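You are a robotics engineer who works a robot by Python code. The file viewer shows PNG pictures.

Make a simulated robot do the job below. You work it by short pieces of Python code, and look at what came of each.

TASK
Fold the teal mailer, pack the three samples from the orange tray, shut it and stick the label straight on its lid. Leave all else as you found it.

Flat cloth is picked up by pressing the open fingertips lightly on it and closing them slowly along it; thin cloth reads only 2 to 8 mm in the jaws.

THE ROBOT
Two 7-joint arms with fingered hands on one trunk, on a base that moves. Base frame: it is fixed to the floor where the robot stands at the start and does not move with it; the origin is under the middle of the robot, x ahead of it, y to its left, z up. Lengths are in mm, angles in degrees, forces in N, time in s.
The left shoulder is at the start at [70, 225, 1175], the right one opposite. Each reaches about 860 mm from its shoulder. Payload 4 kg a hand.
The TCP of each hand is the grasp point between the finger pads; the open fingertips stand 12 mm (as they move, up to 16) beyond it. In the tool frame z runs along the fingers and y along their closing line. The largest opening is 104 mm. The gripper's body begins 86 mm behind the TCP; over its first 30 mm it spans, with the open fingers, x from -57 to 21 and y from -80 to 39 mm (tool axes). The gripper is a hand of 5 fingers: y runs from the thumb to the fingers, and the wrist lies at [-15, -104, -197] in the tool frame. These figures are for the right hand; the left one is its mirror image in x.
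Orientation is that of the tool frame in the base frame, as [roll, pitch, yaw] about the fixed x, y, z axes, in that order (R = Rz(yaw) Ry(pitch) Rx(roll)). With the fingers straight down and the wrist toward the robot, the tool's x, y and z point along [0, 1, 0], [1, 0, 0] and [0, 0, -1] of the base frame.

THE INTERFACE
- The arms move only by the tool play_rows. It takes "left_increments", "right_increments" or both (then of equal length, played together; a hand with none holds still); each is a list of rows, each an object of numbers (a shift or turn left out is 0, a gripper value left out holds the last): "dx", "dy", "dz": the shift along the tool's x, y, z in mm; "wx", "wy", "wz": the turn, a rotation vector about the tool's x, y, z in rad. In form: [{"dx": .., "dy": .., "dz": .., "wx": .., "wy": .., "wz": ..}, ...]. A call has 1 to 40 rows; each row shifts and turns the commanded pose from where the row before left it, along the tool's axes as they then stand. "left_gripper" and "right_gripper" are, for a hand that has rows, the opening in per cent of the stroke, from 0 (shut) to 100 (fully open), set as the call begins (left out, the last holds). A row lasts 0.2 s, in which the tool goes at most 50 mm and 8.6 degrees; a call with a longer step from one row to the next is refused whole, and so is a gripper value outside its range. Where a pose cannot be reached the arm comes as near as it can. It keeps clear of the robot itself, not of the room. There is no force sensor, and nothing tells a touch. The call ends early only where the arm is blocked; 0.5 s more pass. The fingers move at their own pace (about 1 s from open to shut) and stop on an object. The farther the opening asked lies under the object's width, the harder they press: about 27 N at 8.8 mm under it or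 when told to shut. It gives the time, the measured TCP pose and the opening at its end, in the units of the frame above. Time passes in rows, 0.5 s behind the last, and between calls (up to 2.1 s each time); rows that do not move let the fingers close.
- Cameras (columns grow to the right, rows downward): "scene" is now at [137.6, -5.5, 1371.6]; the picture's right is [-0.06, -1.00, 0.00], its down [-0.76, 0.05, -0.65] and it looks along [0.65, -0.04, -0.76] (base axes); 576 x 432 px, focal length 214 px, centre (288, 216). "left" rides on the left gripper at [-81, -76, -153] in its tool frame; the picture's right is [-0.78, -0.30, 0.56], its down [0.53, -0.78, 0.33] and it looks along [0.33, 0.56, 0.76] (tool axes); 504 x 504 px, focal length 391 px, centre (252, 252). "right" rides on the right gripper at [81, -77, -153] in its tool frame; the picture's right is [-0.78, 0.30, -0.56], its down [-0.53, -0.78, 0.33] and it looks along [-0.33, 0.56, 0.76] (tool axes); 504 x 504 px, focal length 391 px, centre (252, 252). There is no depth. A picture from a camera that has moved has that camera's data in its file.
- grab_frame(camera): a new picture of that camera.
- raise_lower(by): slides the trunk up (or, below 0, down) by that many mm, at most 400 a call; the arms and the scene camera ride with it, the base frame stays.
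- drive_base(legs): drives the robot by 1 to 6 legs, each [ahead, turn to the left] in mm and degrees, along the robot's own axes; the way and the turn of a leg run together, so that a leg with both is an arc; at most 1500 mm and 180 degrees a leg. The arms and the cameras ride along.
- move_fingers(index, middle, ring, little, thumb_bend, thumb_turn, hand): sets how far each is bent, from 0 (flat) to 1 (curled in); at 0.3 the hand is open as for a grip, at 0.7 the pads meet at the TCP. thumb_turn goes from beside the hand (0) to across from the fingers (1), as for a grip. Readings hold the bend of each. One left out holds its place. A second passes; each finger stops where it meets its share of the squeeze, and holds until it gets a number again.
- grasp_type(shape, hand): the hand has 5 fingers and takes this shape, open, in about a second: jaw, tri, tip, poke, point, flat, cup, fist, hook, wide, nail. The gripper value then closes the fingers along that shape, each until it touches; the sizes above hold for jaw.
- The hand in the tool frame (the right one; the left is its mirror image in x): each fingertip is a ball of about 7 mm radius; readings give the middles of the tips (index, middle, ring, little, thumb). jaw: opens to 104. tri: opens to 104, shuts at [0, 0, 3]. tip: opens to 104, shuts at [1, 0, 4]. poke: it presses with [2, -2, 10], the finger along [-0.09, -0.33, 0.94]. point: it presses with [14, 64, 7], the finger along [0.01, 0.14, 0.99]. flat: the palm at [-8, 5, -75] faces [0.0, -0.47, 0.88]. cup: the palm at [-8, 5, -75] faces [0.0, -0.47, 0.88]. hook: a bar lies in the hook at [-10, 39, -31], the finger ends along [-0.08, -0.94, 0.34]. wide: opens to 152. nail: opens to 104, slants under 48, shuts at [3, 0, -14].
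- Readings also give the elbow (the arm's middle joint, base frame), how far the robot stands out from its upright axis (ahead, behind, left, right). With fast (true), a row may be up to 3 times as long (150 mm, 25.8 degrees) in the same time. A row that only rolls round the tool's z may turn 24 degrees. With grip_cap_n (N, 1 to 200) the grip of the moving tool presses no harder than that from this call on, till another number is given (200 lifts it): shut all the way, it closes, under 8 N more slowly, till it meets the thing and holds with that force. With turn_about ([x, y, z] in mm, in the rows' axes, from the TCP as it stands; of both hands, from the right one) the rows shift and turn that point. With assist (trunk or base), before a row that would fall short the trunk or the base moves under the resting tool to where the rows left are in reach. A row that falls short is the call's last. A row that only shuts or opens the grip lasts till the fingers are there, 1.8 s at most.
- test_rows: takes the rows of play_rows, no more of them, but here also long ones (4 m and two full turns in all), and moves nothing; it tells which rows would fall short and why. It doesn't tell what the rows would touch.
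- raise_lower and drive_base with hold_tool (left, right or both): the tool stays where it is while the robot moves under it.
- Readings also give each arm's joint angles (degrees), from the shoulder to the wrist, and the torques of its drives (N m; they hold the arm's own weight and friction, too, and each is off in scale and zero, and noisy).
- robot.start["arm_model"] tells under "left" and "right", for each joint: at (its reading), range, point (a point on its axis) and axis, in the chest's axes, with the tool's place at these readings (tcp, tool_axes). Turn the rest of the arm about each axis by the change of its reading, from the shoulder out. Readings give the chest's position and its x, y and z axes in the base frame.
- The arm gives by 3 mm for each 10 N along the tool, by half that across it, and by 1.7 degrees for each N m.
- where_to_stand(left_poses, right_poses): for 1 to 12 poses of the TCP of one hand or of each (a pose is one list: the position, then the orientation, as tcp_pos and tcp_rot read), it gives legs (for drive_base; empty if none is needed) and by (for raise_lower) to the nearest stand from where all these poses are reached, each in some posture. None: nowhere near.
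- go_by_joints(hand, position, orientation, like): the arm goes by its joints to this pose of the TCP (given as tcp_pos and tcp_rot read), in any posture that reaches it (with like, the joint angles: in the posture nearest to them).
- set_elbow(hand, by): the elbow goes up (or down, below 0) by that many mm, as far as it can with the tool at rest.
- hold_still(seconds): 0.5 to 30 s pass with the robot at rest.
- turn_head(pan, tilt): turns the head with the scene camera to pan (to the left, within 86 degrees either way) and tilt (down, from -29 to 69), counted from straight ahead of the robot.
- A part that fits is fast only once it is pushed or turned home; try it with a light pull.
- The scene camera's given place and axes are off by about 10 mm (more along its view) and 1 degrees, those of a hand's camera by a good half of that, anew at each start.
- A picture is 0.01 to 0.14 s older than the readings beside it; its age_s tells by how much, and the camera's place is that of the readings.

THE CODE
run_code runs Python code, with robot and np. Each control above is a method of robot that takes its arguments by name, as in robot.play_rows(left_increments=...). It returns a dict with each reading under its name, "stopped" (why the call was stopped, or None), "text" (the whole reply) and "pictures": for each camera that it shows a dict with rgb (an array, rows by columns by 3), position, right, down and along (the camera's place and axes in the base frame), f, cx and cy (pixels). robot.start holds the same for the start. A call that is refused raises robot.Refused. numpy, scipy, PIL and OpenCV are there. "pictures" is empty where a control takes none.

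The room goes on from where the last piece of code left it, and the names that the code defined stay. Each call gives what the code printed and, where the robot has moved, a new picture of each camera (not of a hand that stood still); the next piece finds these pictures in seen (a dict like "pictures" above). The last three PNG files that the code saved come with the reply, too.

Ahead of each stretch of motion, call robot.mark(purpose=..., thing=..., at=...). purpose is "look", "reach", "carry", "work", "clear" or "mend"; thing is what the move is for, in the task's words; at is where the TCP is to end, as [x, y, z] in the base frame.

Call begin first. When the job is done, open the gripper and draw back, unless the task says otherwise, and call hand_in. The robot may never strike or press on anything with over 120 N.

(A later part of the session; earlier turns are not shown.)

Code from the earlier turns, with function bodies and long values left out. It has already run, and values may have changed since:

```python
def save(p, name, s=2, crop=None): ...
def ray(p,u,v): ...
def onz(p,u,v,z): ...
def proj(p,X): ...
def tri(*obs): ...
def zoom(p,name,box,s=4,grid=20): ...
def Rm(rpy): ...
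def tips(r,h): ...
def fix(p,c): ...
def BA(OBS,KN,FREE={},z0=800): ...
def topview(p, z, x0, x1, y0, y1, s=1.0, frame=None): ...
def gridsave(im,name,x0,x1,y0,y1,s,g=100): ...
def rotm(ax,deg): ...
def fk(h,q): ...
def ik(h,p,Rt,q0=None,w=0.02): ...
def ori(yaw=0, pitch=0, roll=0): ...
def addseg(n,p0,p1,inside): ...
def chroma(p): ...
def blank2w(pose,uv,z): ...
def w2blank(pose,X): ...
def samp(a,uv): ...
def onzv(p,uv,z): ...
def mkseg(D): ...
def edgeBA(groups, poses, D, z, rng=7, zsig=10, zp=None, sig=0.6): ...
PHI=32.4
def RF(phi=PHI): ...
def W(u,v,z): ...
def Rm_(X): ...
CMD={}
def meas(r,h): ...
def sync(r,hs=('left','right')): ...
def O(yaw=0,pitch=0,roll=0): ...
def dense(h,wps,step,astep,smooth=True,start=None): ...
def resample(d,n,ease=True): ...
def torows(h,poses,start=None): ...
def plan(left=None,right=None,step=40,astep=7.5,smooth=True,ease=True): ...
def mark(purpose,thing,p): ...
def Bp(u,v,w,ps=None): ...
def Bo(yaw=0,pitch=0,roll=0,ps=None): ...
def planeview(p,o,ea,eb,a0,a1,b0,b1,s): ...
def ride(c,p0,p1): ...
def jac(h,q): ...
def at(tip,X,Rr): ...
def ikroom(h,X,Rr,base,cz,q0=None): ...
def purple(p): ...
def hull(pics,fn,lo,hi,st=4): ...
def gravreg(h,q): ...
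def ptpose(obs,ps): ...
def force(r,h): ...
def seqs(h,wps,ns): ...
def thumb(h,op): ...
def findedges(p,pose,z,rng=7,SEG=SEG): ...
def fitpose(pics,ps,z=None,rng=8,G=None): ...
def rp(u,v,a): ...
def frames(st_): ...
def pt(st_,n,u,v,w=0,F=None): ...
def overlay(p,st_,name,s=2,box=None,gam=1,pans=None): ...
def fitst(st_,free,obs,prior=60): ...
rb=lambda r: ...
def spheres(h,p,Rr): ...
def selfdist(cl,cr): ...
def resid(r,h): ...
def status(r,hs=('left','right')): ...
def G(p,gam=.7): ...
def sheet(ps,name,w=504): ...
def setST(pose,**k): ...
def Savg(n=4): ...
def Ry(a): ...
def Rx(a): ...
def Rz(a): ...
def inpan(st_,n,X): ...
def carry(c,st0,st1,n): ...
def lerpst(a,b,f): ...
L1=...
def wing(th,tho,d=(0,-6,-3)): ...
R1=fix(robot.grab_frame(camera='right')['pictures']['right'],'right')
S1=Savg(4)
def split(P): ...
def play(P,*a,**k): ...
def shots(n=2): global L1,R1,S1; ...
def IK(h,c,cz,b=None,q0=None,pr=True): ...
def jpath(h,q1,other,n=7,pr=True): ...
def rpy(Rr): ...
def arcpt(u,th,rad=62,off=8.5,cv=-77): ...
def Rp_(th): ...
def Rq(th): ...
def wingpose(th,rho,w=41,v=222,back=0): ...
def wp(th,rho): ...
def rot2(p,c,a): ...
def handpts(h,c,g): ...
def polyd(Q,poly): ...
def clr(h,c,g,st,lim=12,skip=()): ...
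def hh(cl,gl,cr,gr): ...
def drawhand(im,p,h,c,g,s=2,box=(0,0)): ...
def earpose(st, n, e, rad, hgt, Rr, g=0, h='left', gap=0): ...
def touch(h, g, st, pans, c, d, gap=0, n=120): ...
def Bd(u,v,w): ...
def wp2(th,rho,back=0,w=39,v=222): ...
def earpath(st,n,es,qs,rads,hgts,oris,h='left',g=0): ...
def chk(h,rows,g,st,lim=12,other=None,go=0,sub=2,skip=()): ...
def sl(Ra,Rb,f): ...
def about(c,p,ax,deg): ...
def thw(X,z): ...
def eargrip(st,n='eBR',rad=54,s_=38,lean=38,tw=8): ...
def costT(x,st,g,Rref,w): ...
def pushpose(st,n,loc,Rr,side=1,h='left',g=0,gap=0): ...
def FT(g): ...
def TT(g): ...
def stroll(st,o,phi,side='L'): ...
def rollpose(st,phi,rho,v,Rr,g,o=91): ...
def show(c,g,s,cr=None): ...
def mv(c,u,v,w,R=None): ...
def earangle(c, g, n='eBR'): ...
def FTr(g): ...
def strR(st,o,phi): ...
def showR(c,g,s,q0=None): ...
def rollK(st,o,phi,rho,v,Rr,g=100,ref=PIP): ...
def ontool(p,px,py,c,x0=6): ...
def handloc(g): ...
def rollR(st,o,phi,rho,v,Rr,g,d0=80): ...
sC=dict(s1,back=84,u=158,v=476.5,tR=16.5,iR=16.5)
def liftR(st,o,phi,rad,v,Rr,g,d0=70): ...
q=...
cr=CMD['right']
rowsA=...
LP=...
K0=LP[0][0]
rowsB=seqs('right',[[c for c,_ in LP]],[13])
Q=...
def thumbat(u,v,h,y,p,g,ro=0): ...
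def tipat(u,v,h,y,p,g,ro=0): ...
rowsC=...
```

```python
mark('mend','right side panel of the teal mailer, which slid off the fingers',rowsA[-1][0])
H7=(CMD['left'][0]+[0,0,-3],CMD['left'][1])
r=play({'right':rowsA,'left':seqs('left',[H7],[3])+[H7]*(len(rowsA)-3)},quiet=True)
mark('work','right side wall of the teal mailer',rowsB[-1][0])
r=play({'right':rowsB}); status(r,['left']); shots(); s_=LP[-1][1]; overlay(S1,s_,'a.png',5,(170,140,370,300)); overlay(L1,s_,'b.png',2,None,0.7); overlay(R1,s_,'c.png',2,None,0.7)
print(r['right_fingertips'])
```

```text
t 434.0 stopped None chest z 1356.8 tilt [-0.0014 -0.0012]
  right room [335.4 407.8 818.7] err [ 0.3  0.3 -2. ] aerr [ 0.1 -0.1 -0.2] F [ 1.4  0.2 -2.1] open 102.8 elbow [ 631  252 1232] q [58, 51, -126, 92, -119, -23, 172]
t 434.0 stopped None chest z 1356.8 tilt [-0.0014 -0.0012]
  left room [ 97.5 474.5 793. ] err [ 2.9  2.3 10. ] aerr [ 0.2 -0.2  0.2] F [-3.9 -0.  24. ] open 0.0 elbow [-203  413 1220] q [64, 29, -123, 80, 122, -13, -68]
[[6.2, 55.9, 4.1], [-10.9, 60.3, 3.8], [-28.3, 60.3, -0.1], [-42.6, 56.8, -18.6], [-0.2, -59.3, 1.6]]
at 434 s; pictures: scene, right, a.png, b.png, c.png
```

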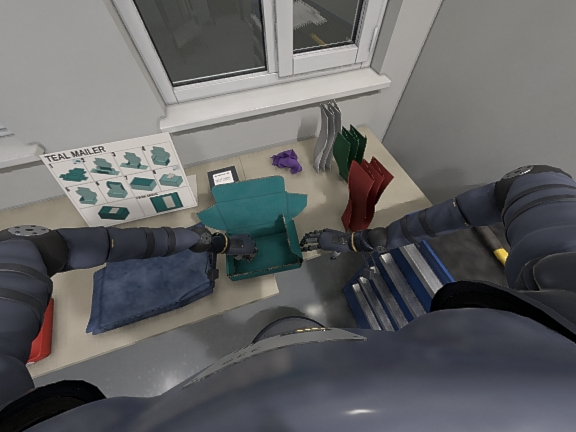

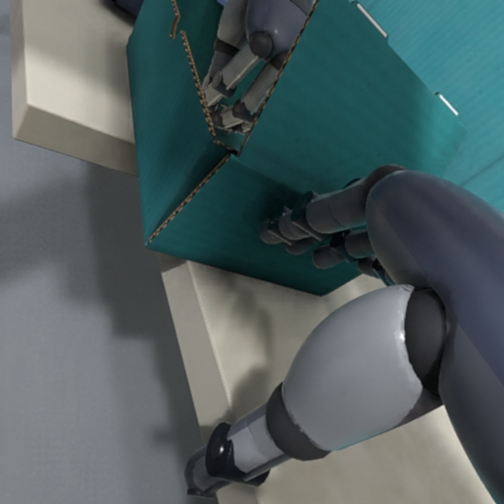

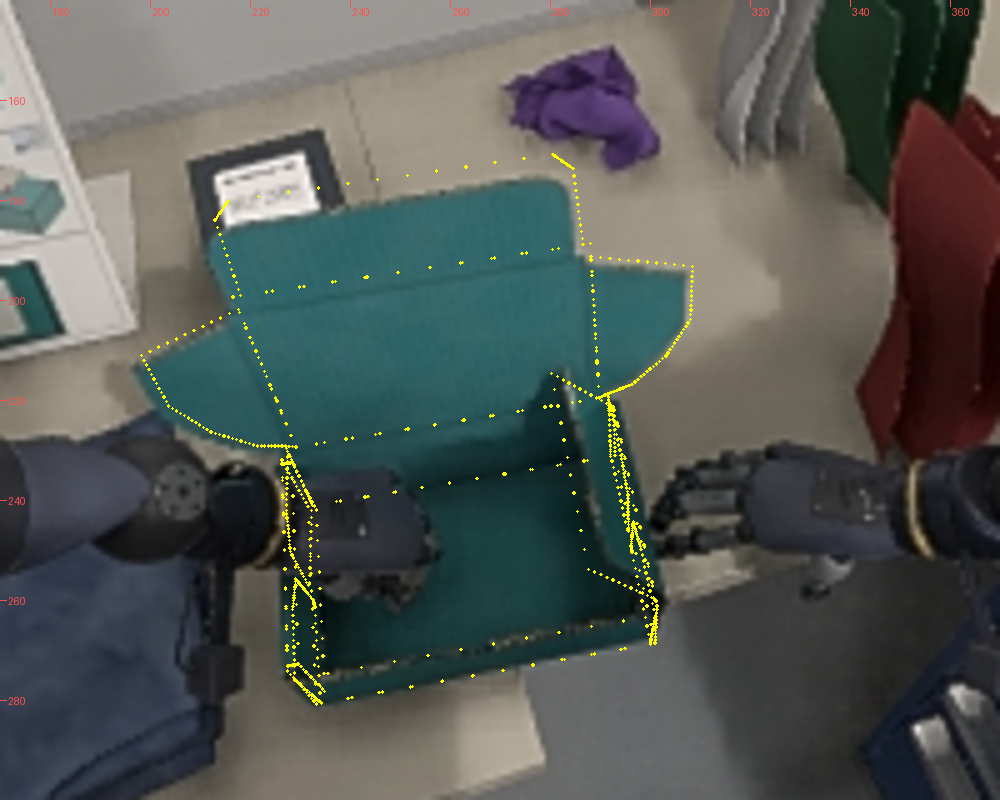

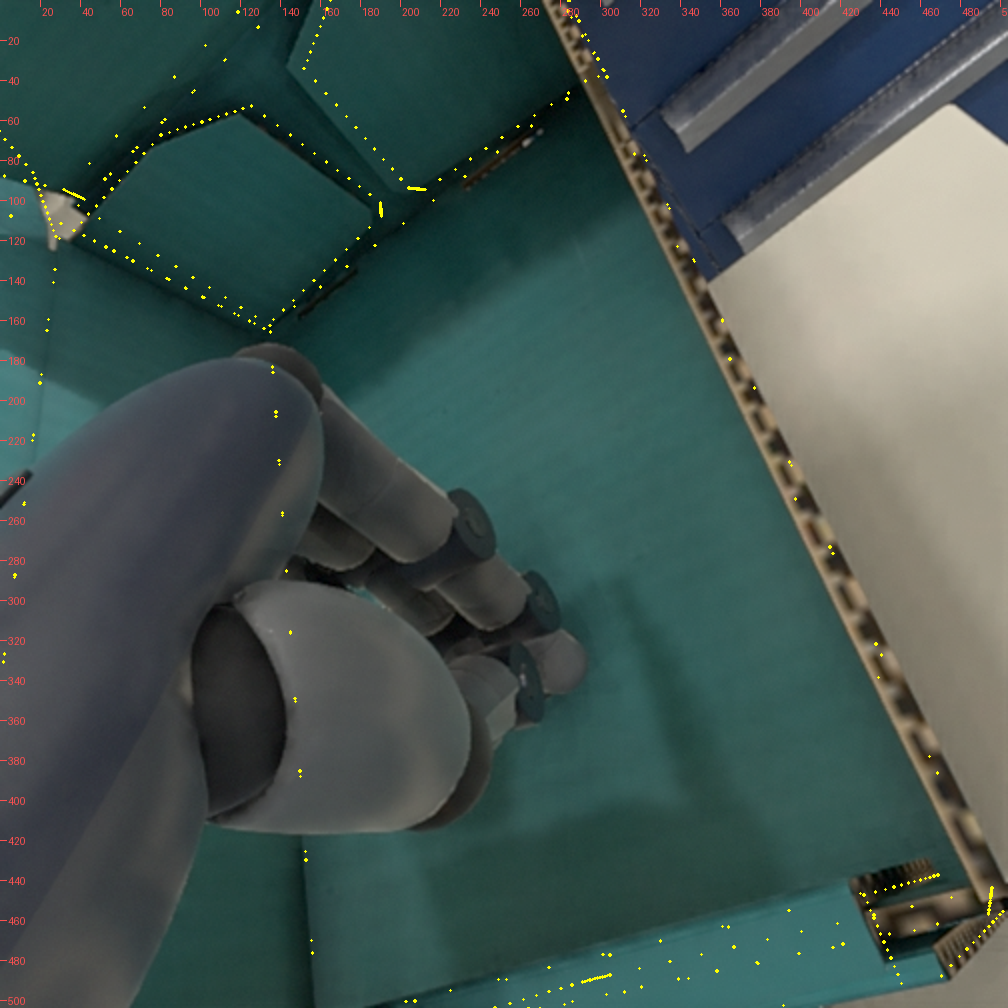

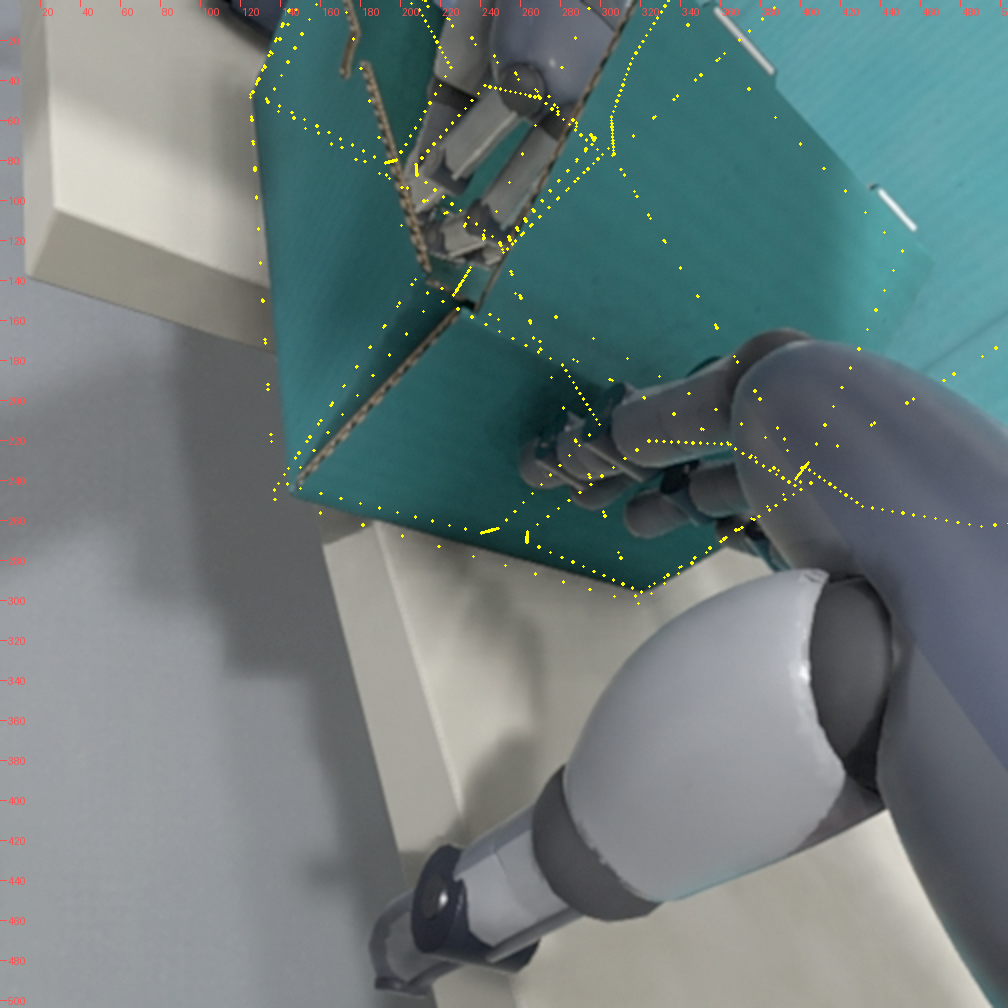

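```python
s0=dict(sC,oR=86,eFR=88,eBR=88)
obs=[(R1,('oR',199,-77,0),(229,155)),(R1,('front',117.5,-153,0),(214,137)),(R1,('base',122,-77,-1),(146,246)),(R1,('base',122,77,-1),(322,296)),(R1,('base',-122,-78,-1),(126,46)),(R1,('iR',280,70.6,0),(467,130)),(R1,('front',11,-153,0),(183,32)),
(S1,('wR',177,275,0),(308,194.5)),(S1,('wL',-177,275,0),(197,213.5)),
(L1,('base',115.3,-24.5,1.5),(232,93)),(L1,('base',115.3,-55.5,1.5),(270,65)),(L1,('base',115.3,24.5,1.5),(178,135)),(L1,('base',115.3,55.5,1.5),(149,159)),(L1,('lid',110.5,156,0),(26,124))]
s1=fitst(s0,['u','v','a','front','back','lid','oR','tR','iR'],obs)
overlay(R1,s1,'c.png',2,None,0.7)
```

```text
{'u': 154.9, 'v': 480.2, 'a': -7.5, 'front': 85.2, 'back': 86.0, 'lid': -1.2, 'oR': 86.0, 'tR': 28.9, 'iR': 2.4} res [ 1.1 -0.9 -1.6  2.3 -2.4  4.4 -1.6  3.8 -0.3  0.8 -0.2  2.   0.   2.7
 -0.4  0.1 -0.4 -0.   0.6  3.   0.3  2.2  1.7  1.3  0.7  0.1  1.3  0.9]
at 434 s; pictures: c.png
```

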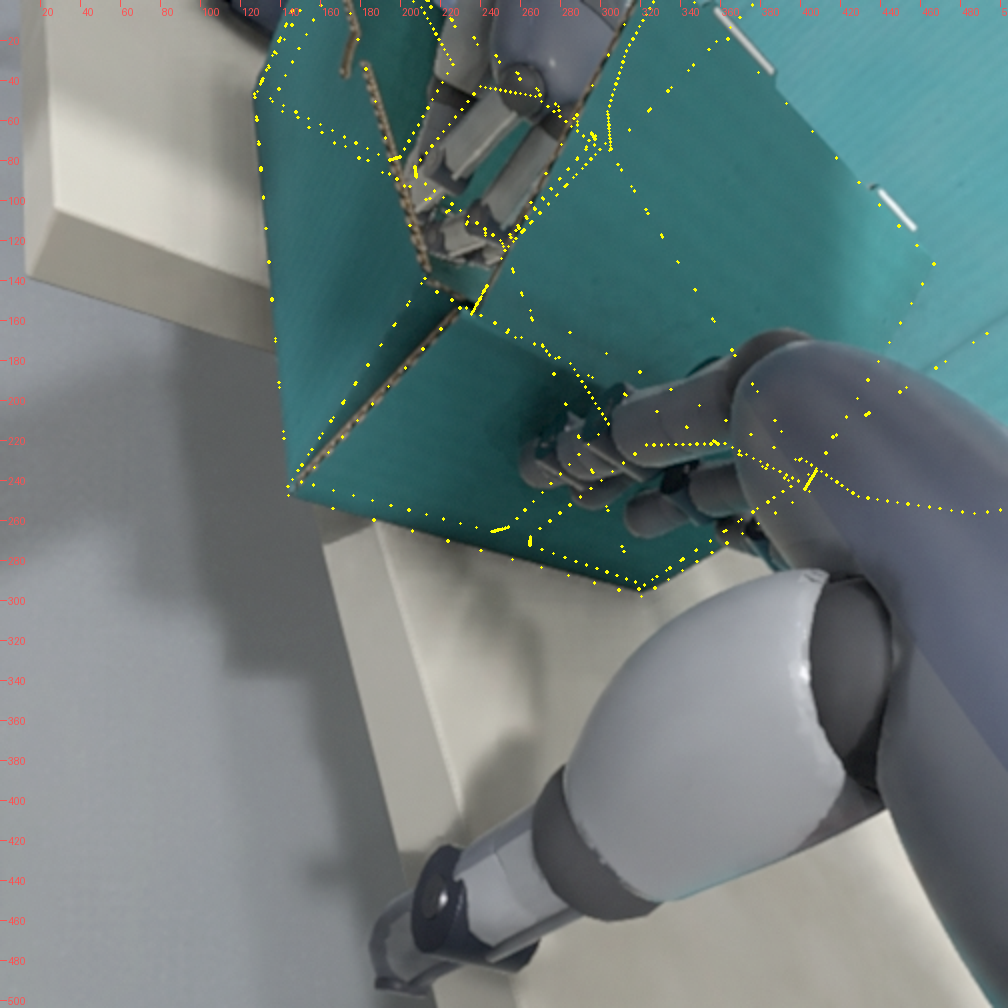

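```python
sC=dict(s1,u=155,v=479); pose=np.array([*W(sC['u'],sC['v'],0)[:2],sC['a']+PHI])
Q=[tipat(135,-24,88,67,26,45),tipat(124,-20,110,66,32,45),tipat(102,-16,110,67,33,45),thumbat(131.5,-28,62,70,31,45),thumbat(131,-23,58,76,15,45,-5)]
Q2=[thumbat(131,-17,50,85,0,45,-10),thumbat(131,-12,42,94,0,45,-10)]
rowsC=seqs('right',[Q],[11]); cr=CMD['right']; CMD['right']=Q[-1]; rowsD=seqs('right',[Q2],[5]); CMD['right']=cr
t=play({'right':rowsC+rowsD},test=True); assert 'short' not in t['text']
mark('work','right side wall of the teal mailer',Q[-1][0])
r=play({'right':rowsC},rg=45); status(r,['left']); shots(); s_=strR(sC,90,116); overlay(S1,s_,'a.png',5,(170,140,370,300)); overlay(L1,s_,'b.png',2,None,0.7); overlay(R1,s_,'c.png',2,None,0.7)
print([np.round(inpan(sC,'base',x),1).tolist() for x in tips(r,'right')])
```

```text
16 rows: every row is in reach
right fingertips at the last pose, as now bent (base frame): [[484.0, 76.0, 821.0], [496.0, 88.0, 824.0], [510.0, 95.0, 831.0], [522.0, 98.0, 852.0], [544.0, -22.0, 824.0]]
t 436.7 stopped None chest z 1358.6 tilt [-0.0016 -0.0012]
  right room [252.7 449.9 851.9] err [-1.6  1.1  0.5] aerr [0.  0.3 0.2] F [0.7 0.8 3.1] open 47.7 elbow [ 602  286 1220] q [58, 44, -113, 96, -108, -1, 156]
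t 436.7 stopped None chest z 1358.6 tilt [-0.0016 -0.0012]
  left room [ 97.5 474.5 793. ] err [ 2.9  2.3 10. ] aerr [ 0.2 -0.2  0.2] F [-2.4 -0.1 20.9] open 0.0 elbow [-203  415 1219] q [64, 29, -123, 80, 122, -13, -68]
[[69.3, -15.4, 74.7], [74.3, 1.6, 76.8], [78.2, 16.9, 82.0], [81.8, 29.8, 94.1], [130.1, -22.4, 59.8]]
at 437 s; pictures: scene, right, a.png, b.png, c.png
```

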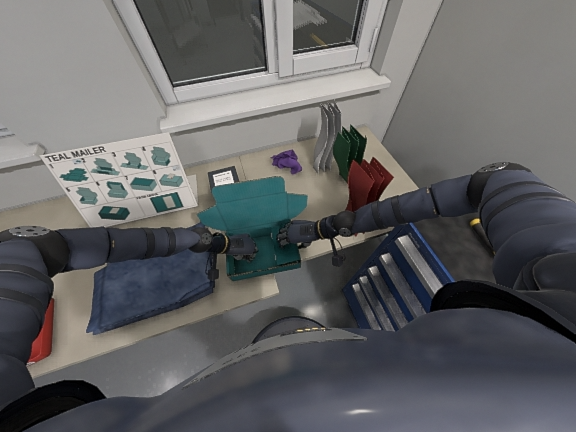

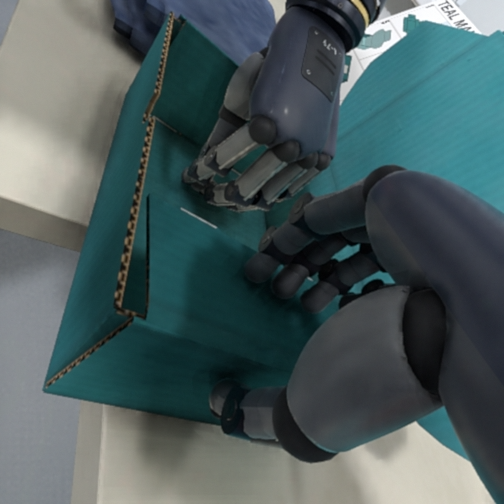

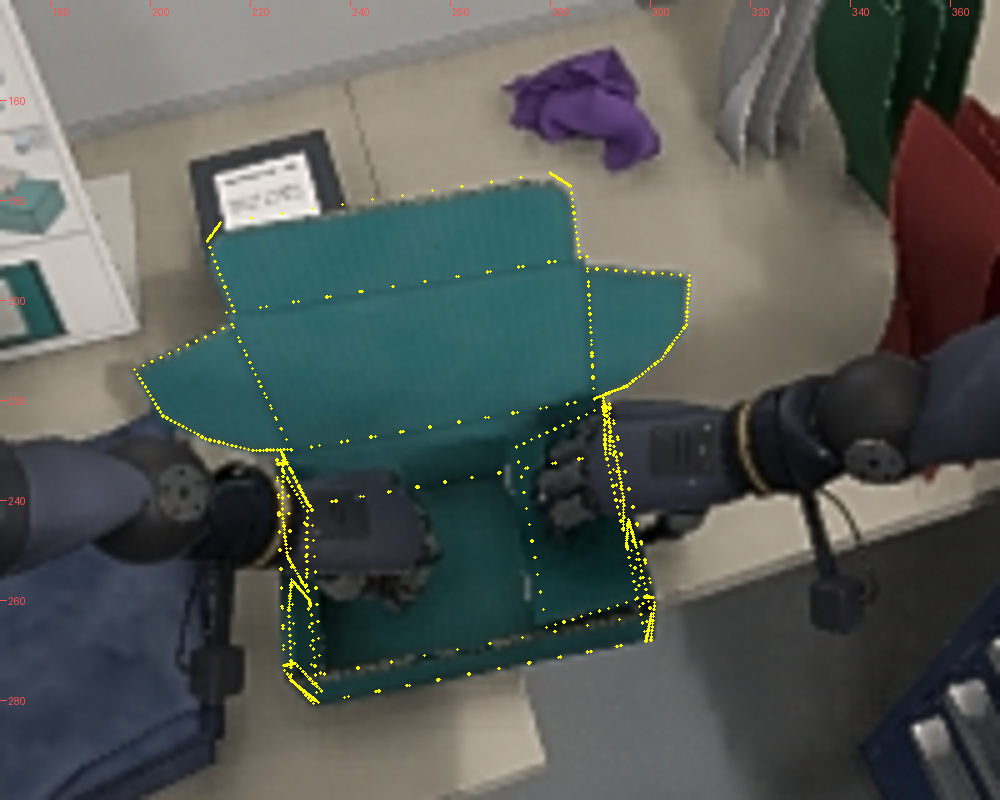

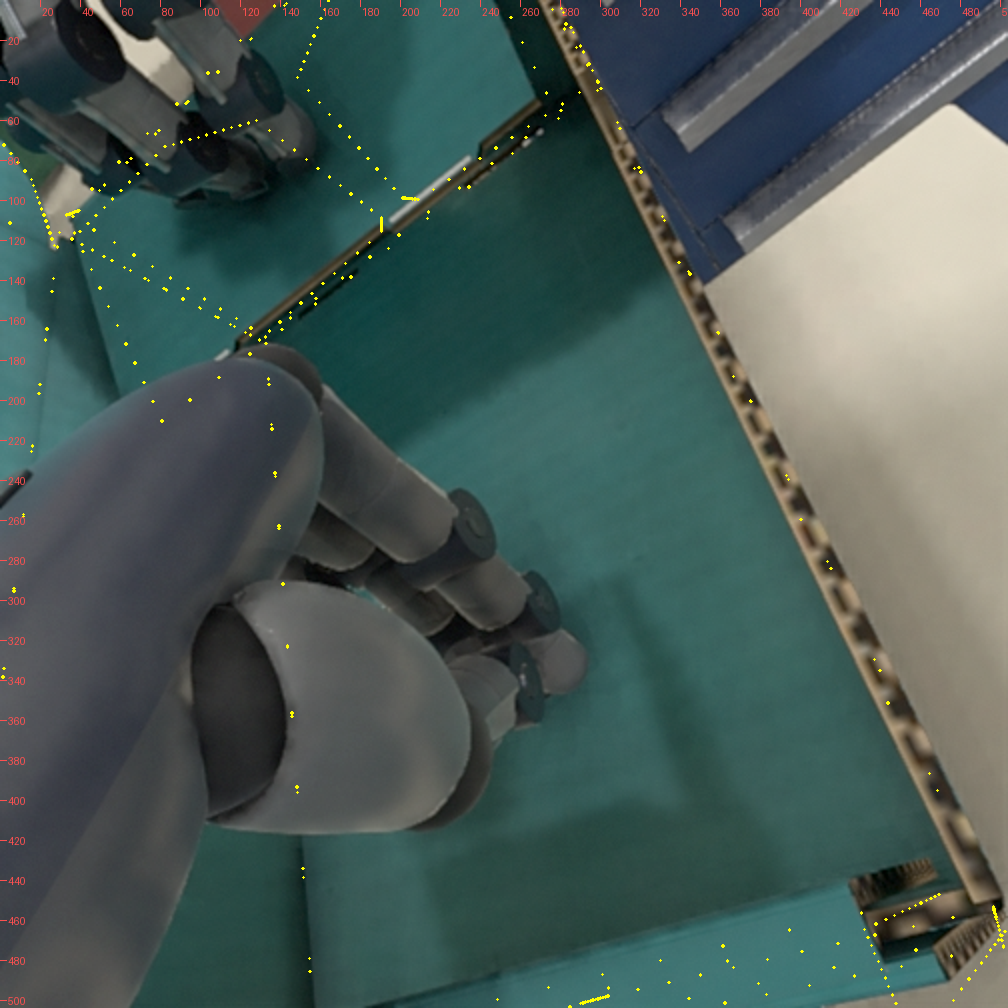

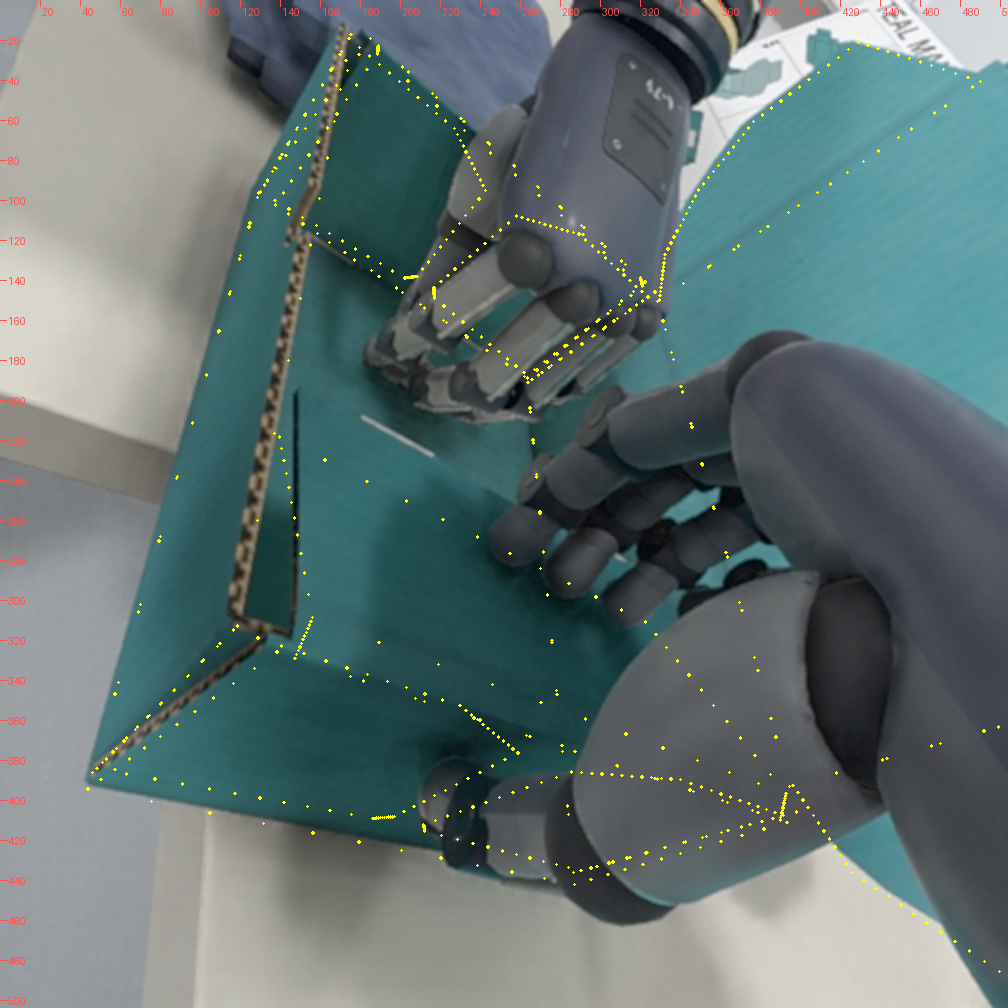

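```python
mark('work','right side wall of the teal mailer',Bp(117,-12,42))
r=play({'right':seqs('right',[Q2],[5])},quiet=True)
E=(Bp(116,-14,43),Bo(95,0,-10))
rows=seqs('right',[E],[7])+[E]*7
r=play({'right':rows},rg=0); status(r,['left']); shots(); s_=strR(sC,90,170); overlay(L1,s_,'b.png',4,(80,0,330,250),0.7,['base']); overlay(R1,s_,'c.png',2,None,0.7,['base'])
print(r['right_bend'],[np.round(inpan(sC,'base',x),1).tolist() for x in tips(r,'right')])
```

```text
t 441.7 stopped None chest z 1357.4 tilt [-0.0015 -0.0011]
  right room [267.8 449.5 823. ] err [-0.4 -0.5 -1. ] aerr [ 0.1 -0.2  0.2] F [-0.6 -0.9 -1.4] open 20.2 elbow [ 583  272 1181] q [48, 41, -96, 92, -103, 26, 129]
t 441.7 stopped None chest z 1357.4 tilt [-0.0015 -0.0011]
  left room [ 97.5 474.5 793. ] err [ 2.9  2.3 10. ] aerr [ 0.2 -0.2  0.2] F [-4.   0.1 24.2] open 0.0 elbow [-201  411 1217] q [64, 29, -123, 80, 122, -13, -68]
[0.61, 0.63, 0.65, 0.65, 0.63, 1.0] [[98.3, -20.9, 36.5], [97.2, -4.9, 39.1], [99.7, 11.5, 46.9], [97.1, 24.4, 61.7], [128.8, -13.9, 39.2]]
at 442 s; pictures: scene, right, b.png, c.png
```

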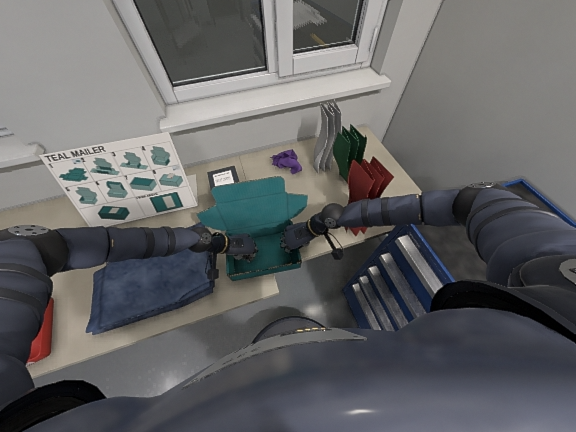

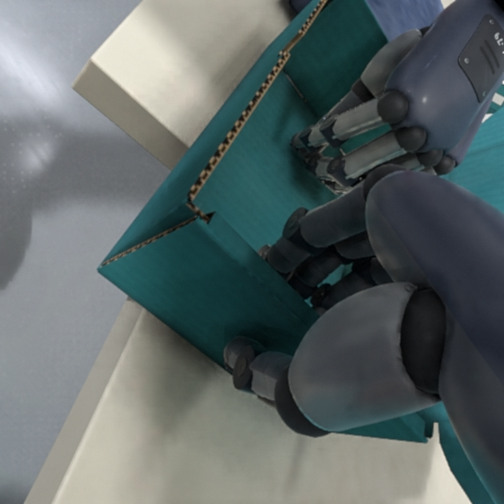

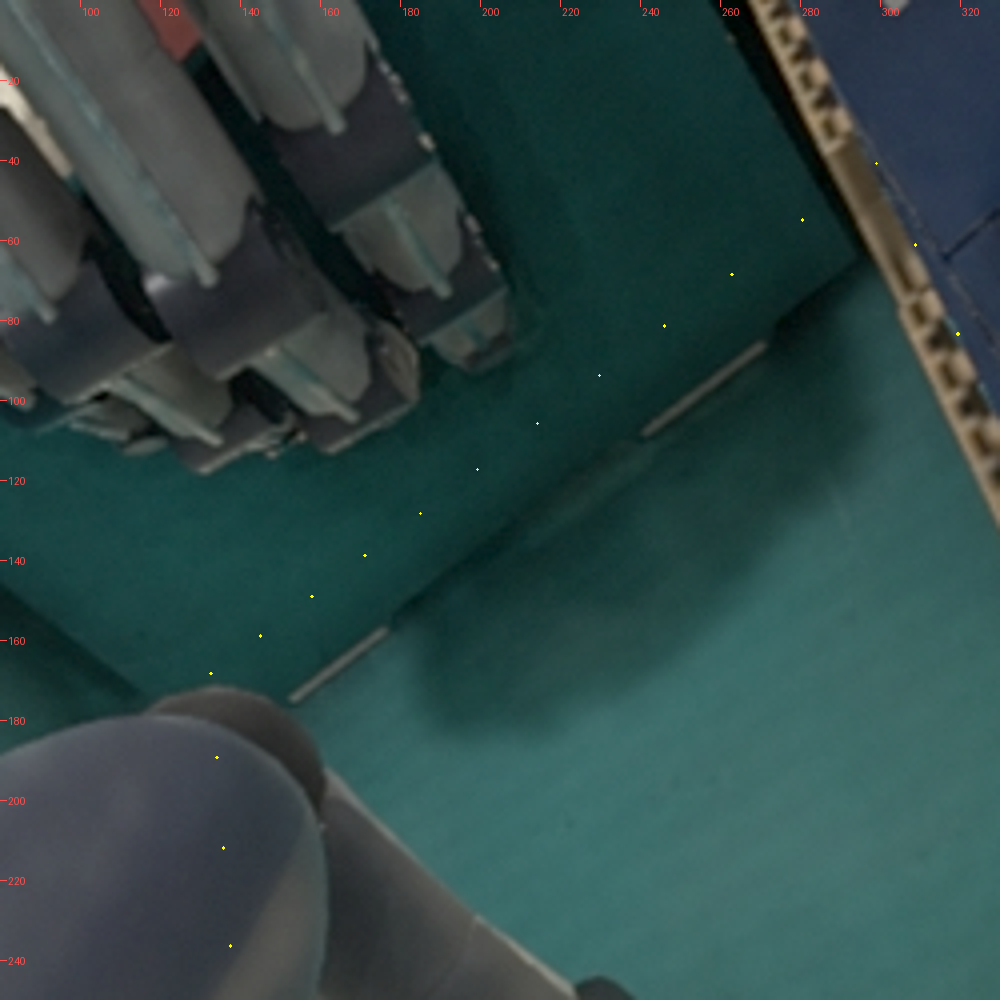

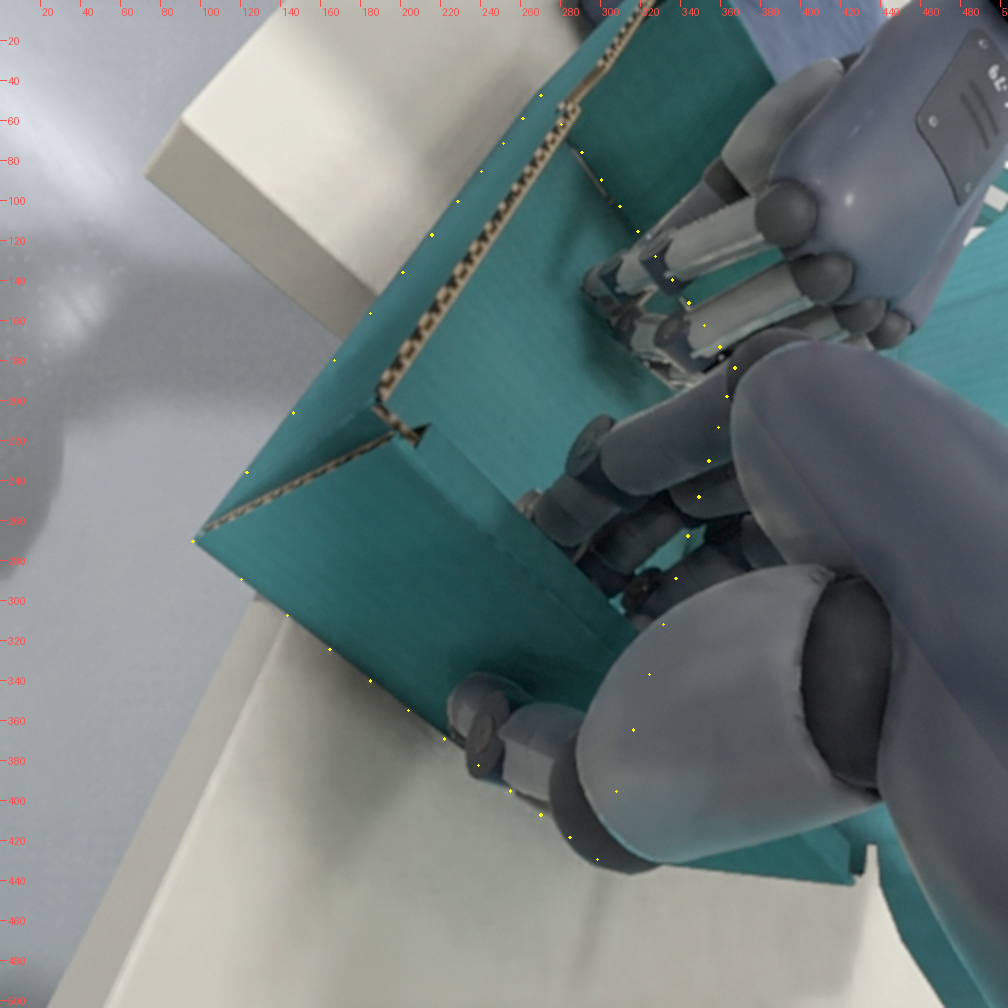

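```python
E=(Bp(118,-14,42),Bo(96,0,-10)); Ed=(Bp(118,-14,33),Bo(96,0,-10))
mark('work','right side wall of the teal mailer, tabs into the slots',Ed[0])
rows=seqs('right',[E],[3])+[E]*5
r=play({'right':rows},rg=0); shots(); overlay(L1,s_,'b.png',4,(80,0,330,250),0.7,['base'])
print(r['right_bend'],[np.round(inpan(sC,'base',x),1).tolist() for x in tips(r,'right')])
```

```text
t 443.4 stopped None chest z 1357.3 tilt [-0.0015 -0.0016]
  right room [272.3 450.1 821.7] err [ 2.1  0.4 -1.3] aerr [-0.2  0.  -0.1] F [ 3.2 -1.4  2.4] open 11.1 elbow [ 587  272 1183] q [48, 41, -96, 92, -100, 26, 125]
[0.68, 0.68, 0.69, 0.68, 0.67, 1.0] [[108.4, -19.3, 36.8], [107.8, -4.4, 39.2], [106.7, 12.5, 46.8], [105.4, 25.3, 59.8], [127.4, -14.0, 40.4]]
at 443 s; pictures: scene, right, b.png
```

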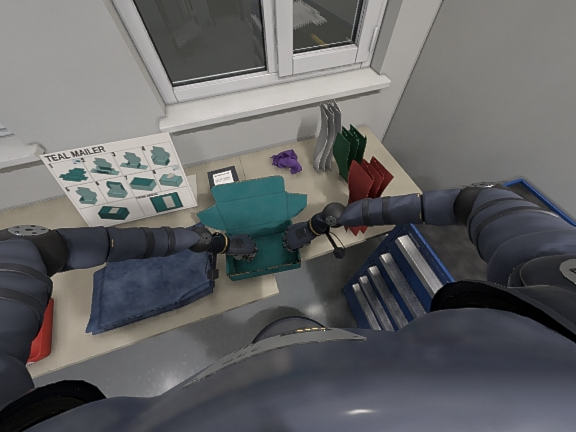

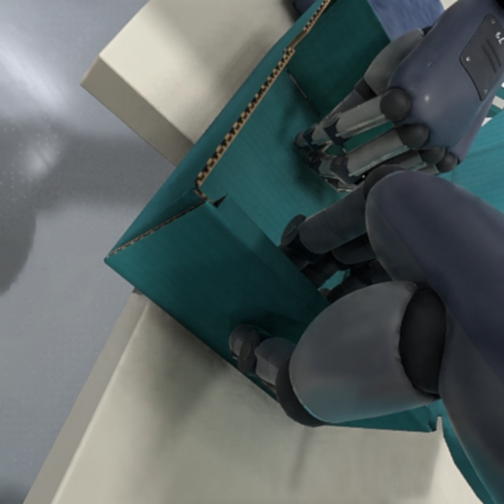

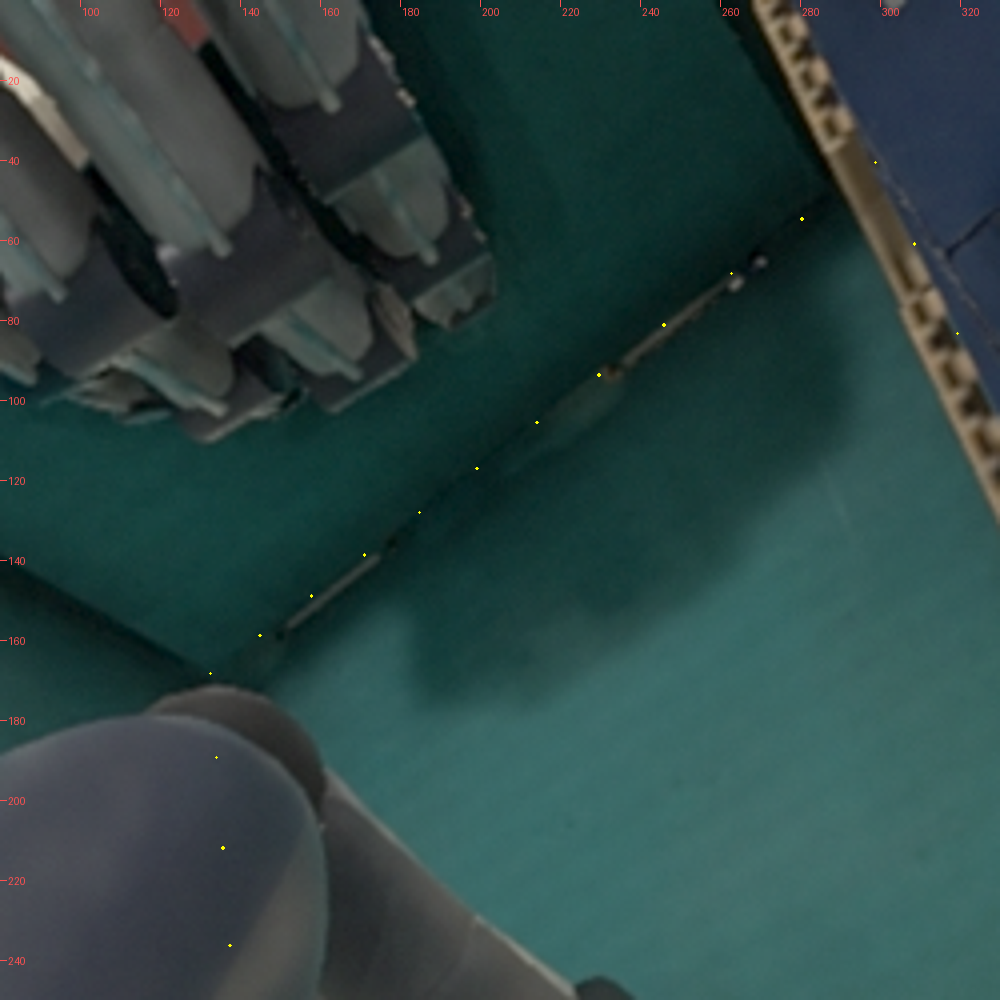

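```python
Lb=L1
Ed=(Bp(119,-14,31),Bo(96,0,-10))
r=play({'right':seqs('right',[Ed],[3])+[Ed]},rg=0); shots(); overlay(L1,s_,'b.png',7,(135,45,285,175),0.6,['base']); overlay(Lb,s_,'a.png',7,(135,45,285,175),0.6,['base'])
print(r['right_bend'],[np.round(inpan(sC,'base',x),1).tolist() for x in tips(r,'right')])
```

```text
t 444.3 stopped None chest z 1357.0 tilt [-0.003  -0.0026]
  right room [271.1 449.6 821.1] err [-0.   0.   9.1] aerr [0.1 0.3 0.1] F [ 8.3 -4.4 22.2] open 11.1 elbow [ 585  271 1182] q [48, 41, -96, 91, -99, 26, 123]
[0.68, 0.68, 0.69, 0.68, 0.67, 1.0] [[107.3, -19.9, 36.3], [106.7, -5.0, 38.7], [106.6, 11.0, 46.0], [104.3, 24.5, 59.4], [126.4, -14.6, 39.7]]
at 444 s; pictures: scene, b.png, a.png
```

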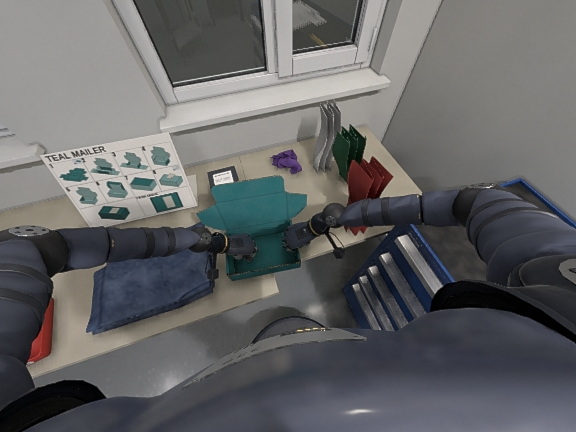

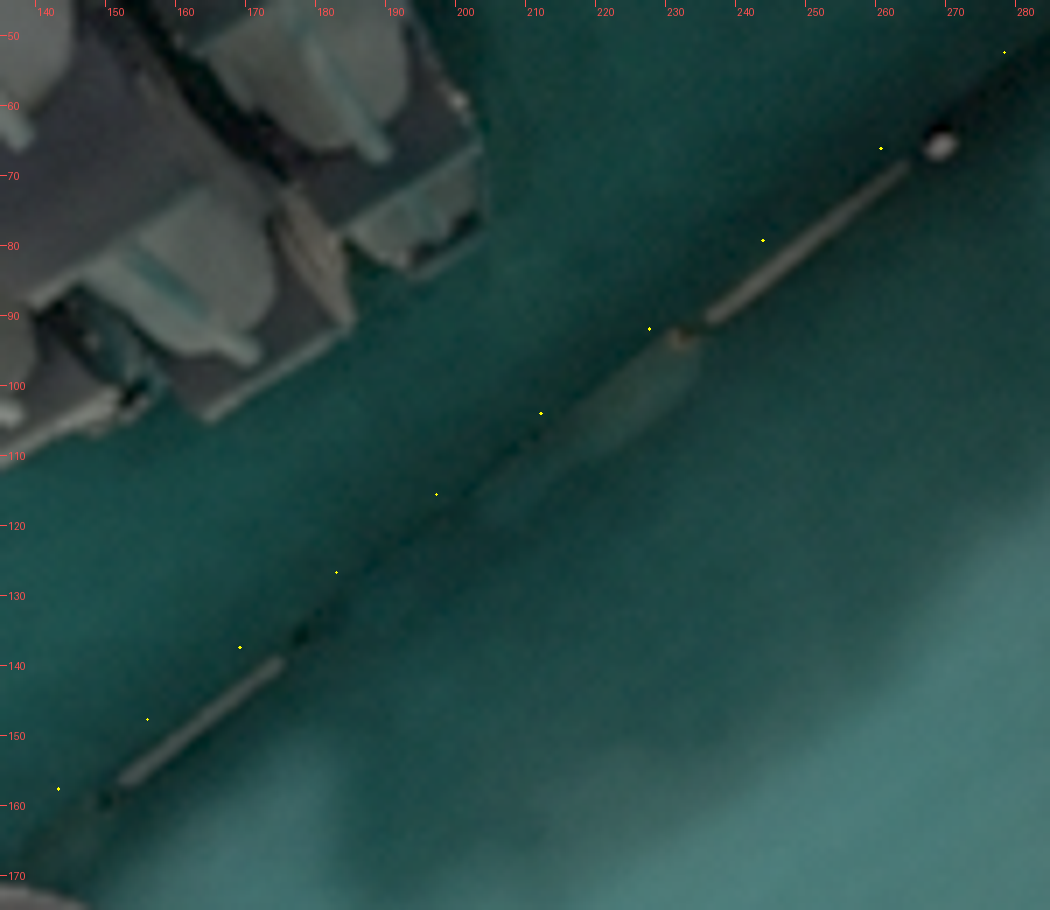

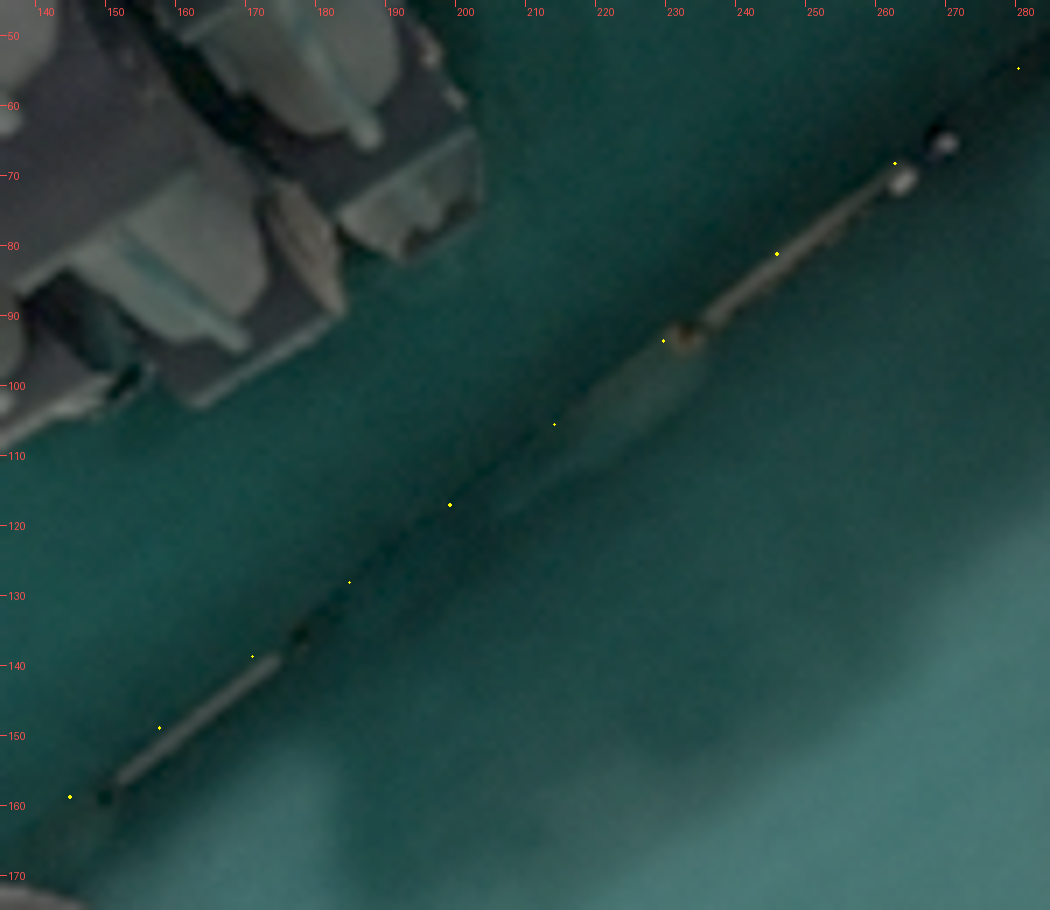

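```python
UR=[(Bp(117,-14,44),Bo(96,0,-10)),(Bp(117,-10,100),Bo(92,0,-6))]
UL=[(Bp(-62,-12,40),Bo(-84,0)),(Bp(-72,-10,102),Bo(-88,0)),(Bp(-117,-8,102),Bo(-90,0))]
P={'right':seqs('right',[UR[0],UR[0],UR[1]],[2,1,5]),'left':seqs('left',[CMD['left'],UL],[2,6])}
t=play(P,test=True); assert 'short' not in t['text']
mark('reach','tops of the side walls of the teal mailer',UR[1][0])
r=play(P,rg=36); shots(); sD=strR(sC,90,180)
overlay(L1,sD,'a.png',2,None,0.6,['base']); overlay(R1,sD,'b.png',2,None,0.6,['base']); overlay(S1,sD,'c.png',5,(170,140,370,300))
```

```text
8 rows: every row is in reach
left fingertips at the last pose, as now bent (base frame): [[424.0, 227.0, 881.0], [440.0, 233.0, 881.0], [457.0, 236.0, 884.0], [472.0, 241.0, 896.0], [433.0, 228.0, 883.0]]
right fingertips at the last pose, as now bent (base frame): [[518.0, 25.0, 876.0], [531.0, 30.0, 877.0], [546.0, 37.0, 883.0], [559.0, 45.0, 895.0], [530.0, 9.0, 878.0]]
t 447.0 stopped None chest z 1357.3 tilt [ 0.0003 -0.0001]
  right room [269.1 452.7 879.8] err [-0.6 -1.1 -1.2] aerr [-0.2  0.   0. ] F [ 0.7 -0.4  0.9] open 38.1 elbow [ 600  276 1210] q [54, 45, -94, 100, -102, 33, 138]
  left room [ 37.5 486.1 883.3] err [-0.5 -0.3  0.3] aerr [0.1 0.2 0. ] F [-1.2  0.5  1.9] open 0.0 elbow [-265  407 1290] q [78, 42, -125, 94, 124, -24, -73]
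at 447 s; pictures: scene, right, left, a.png, b.png, c.png
```

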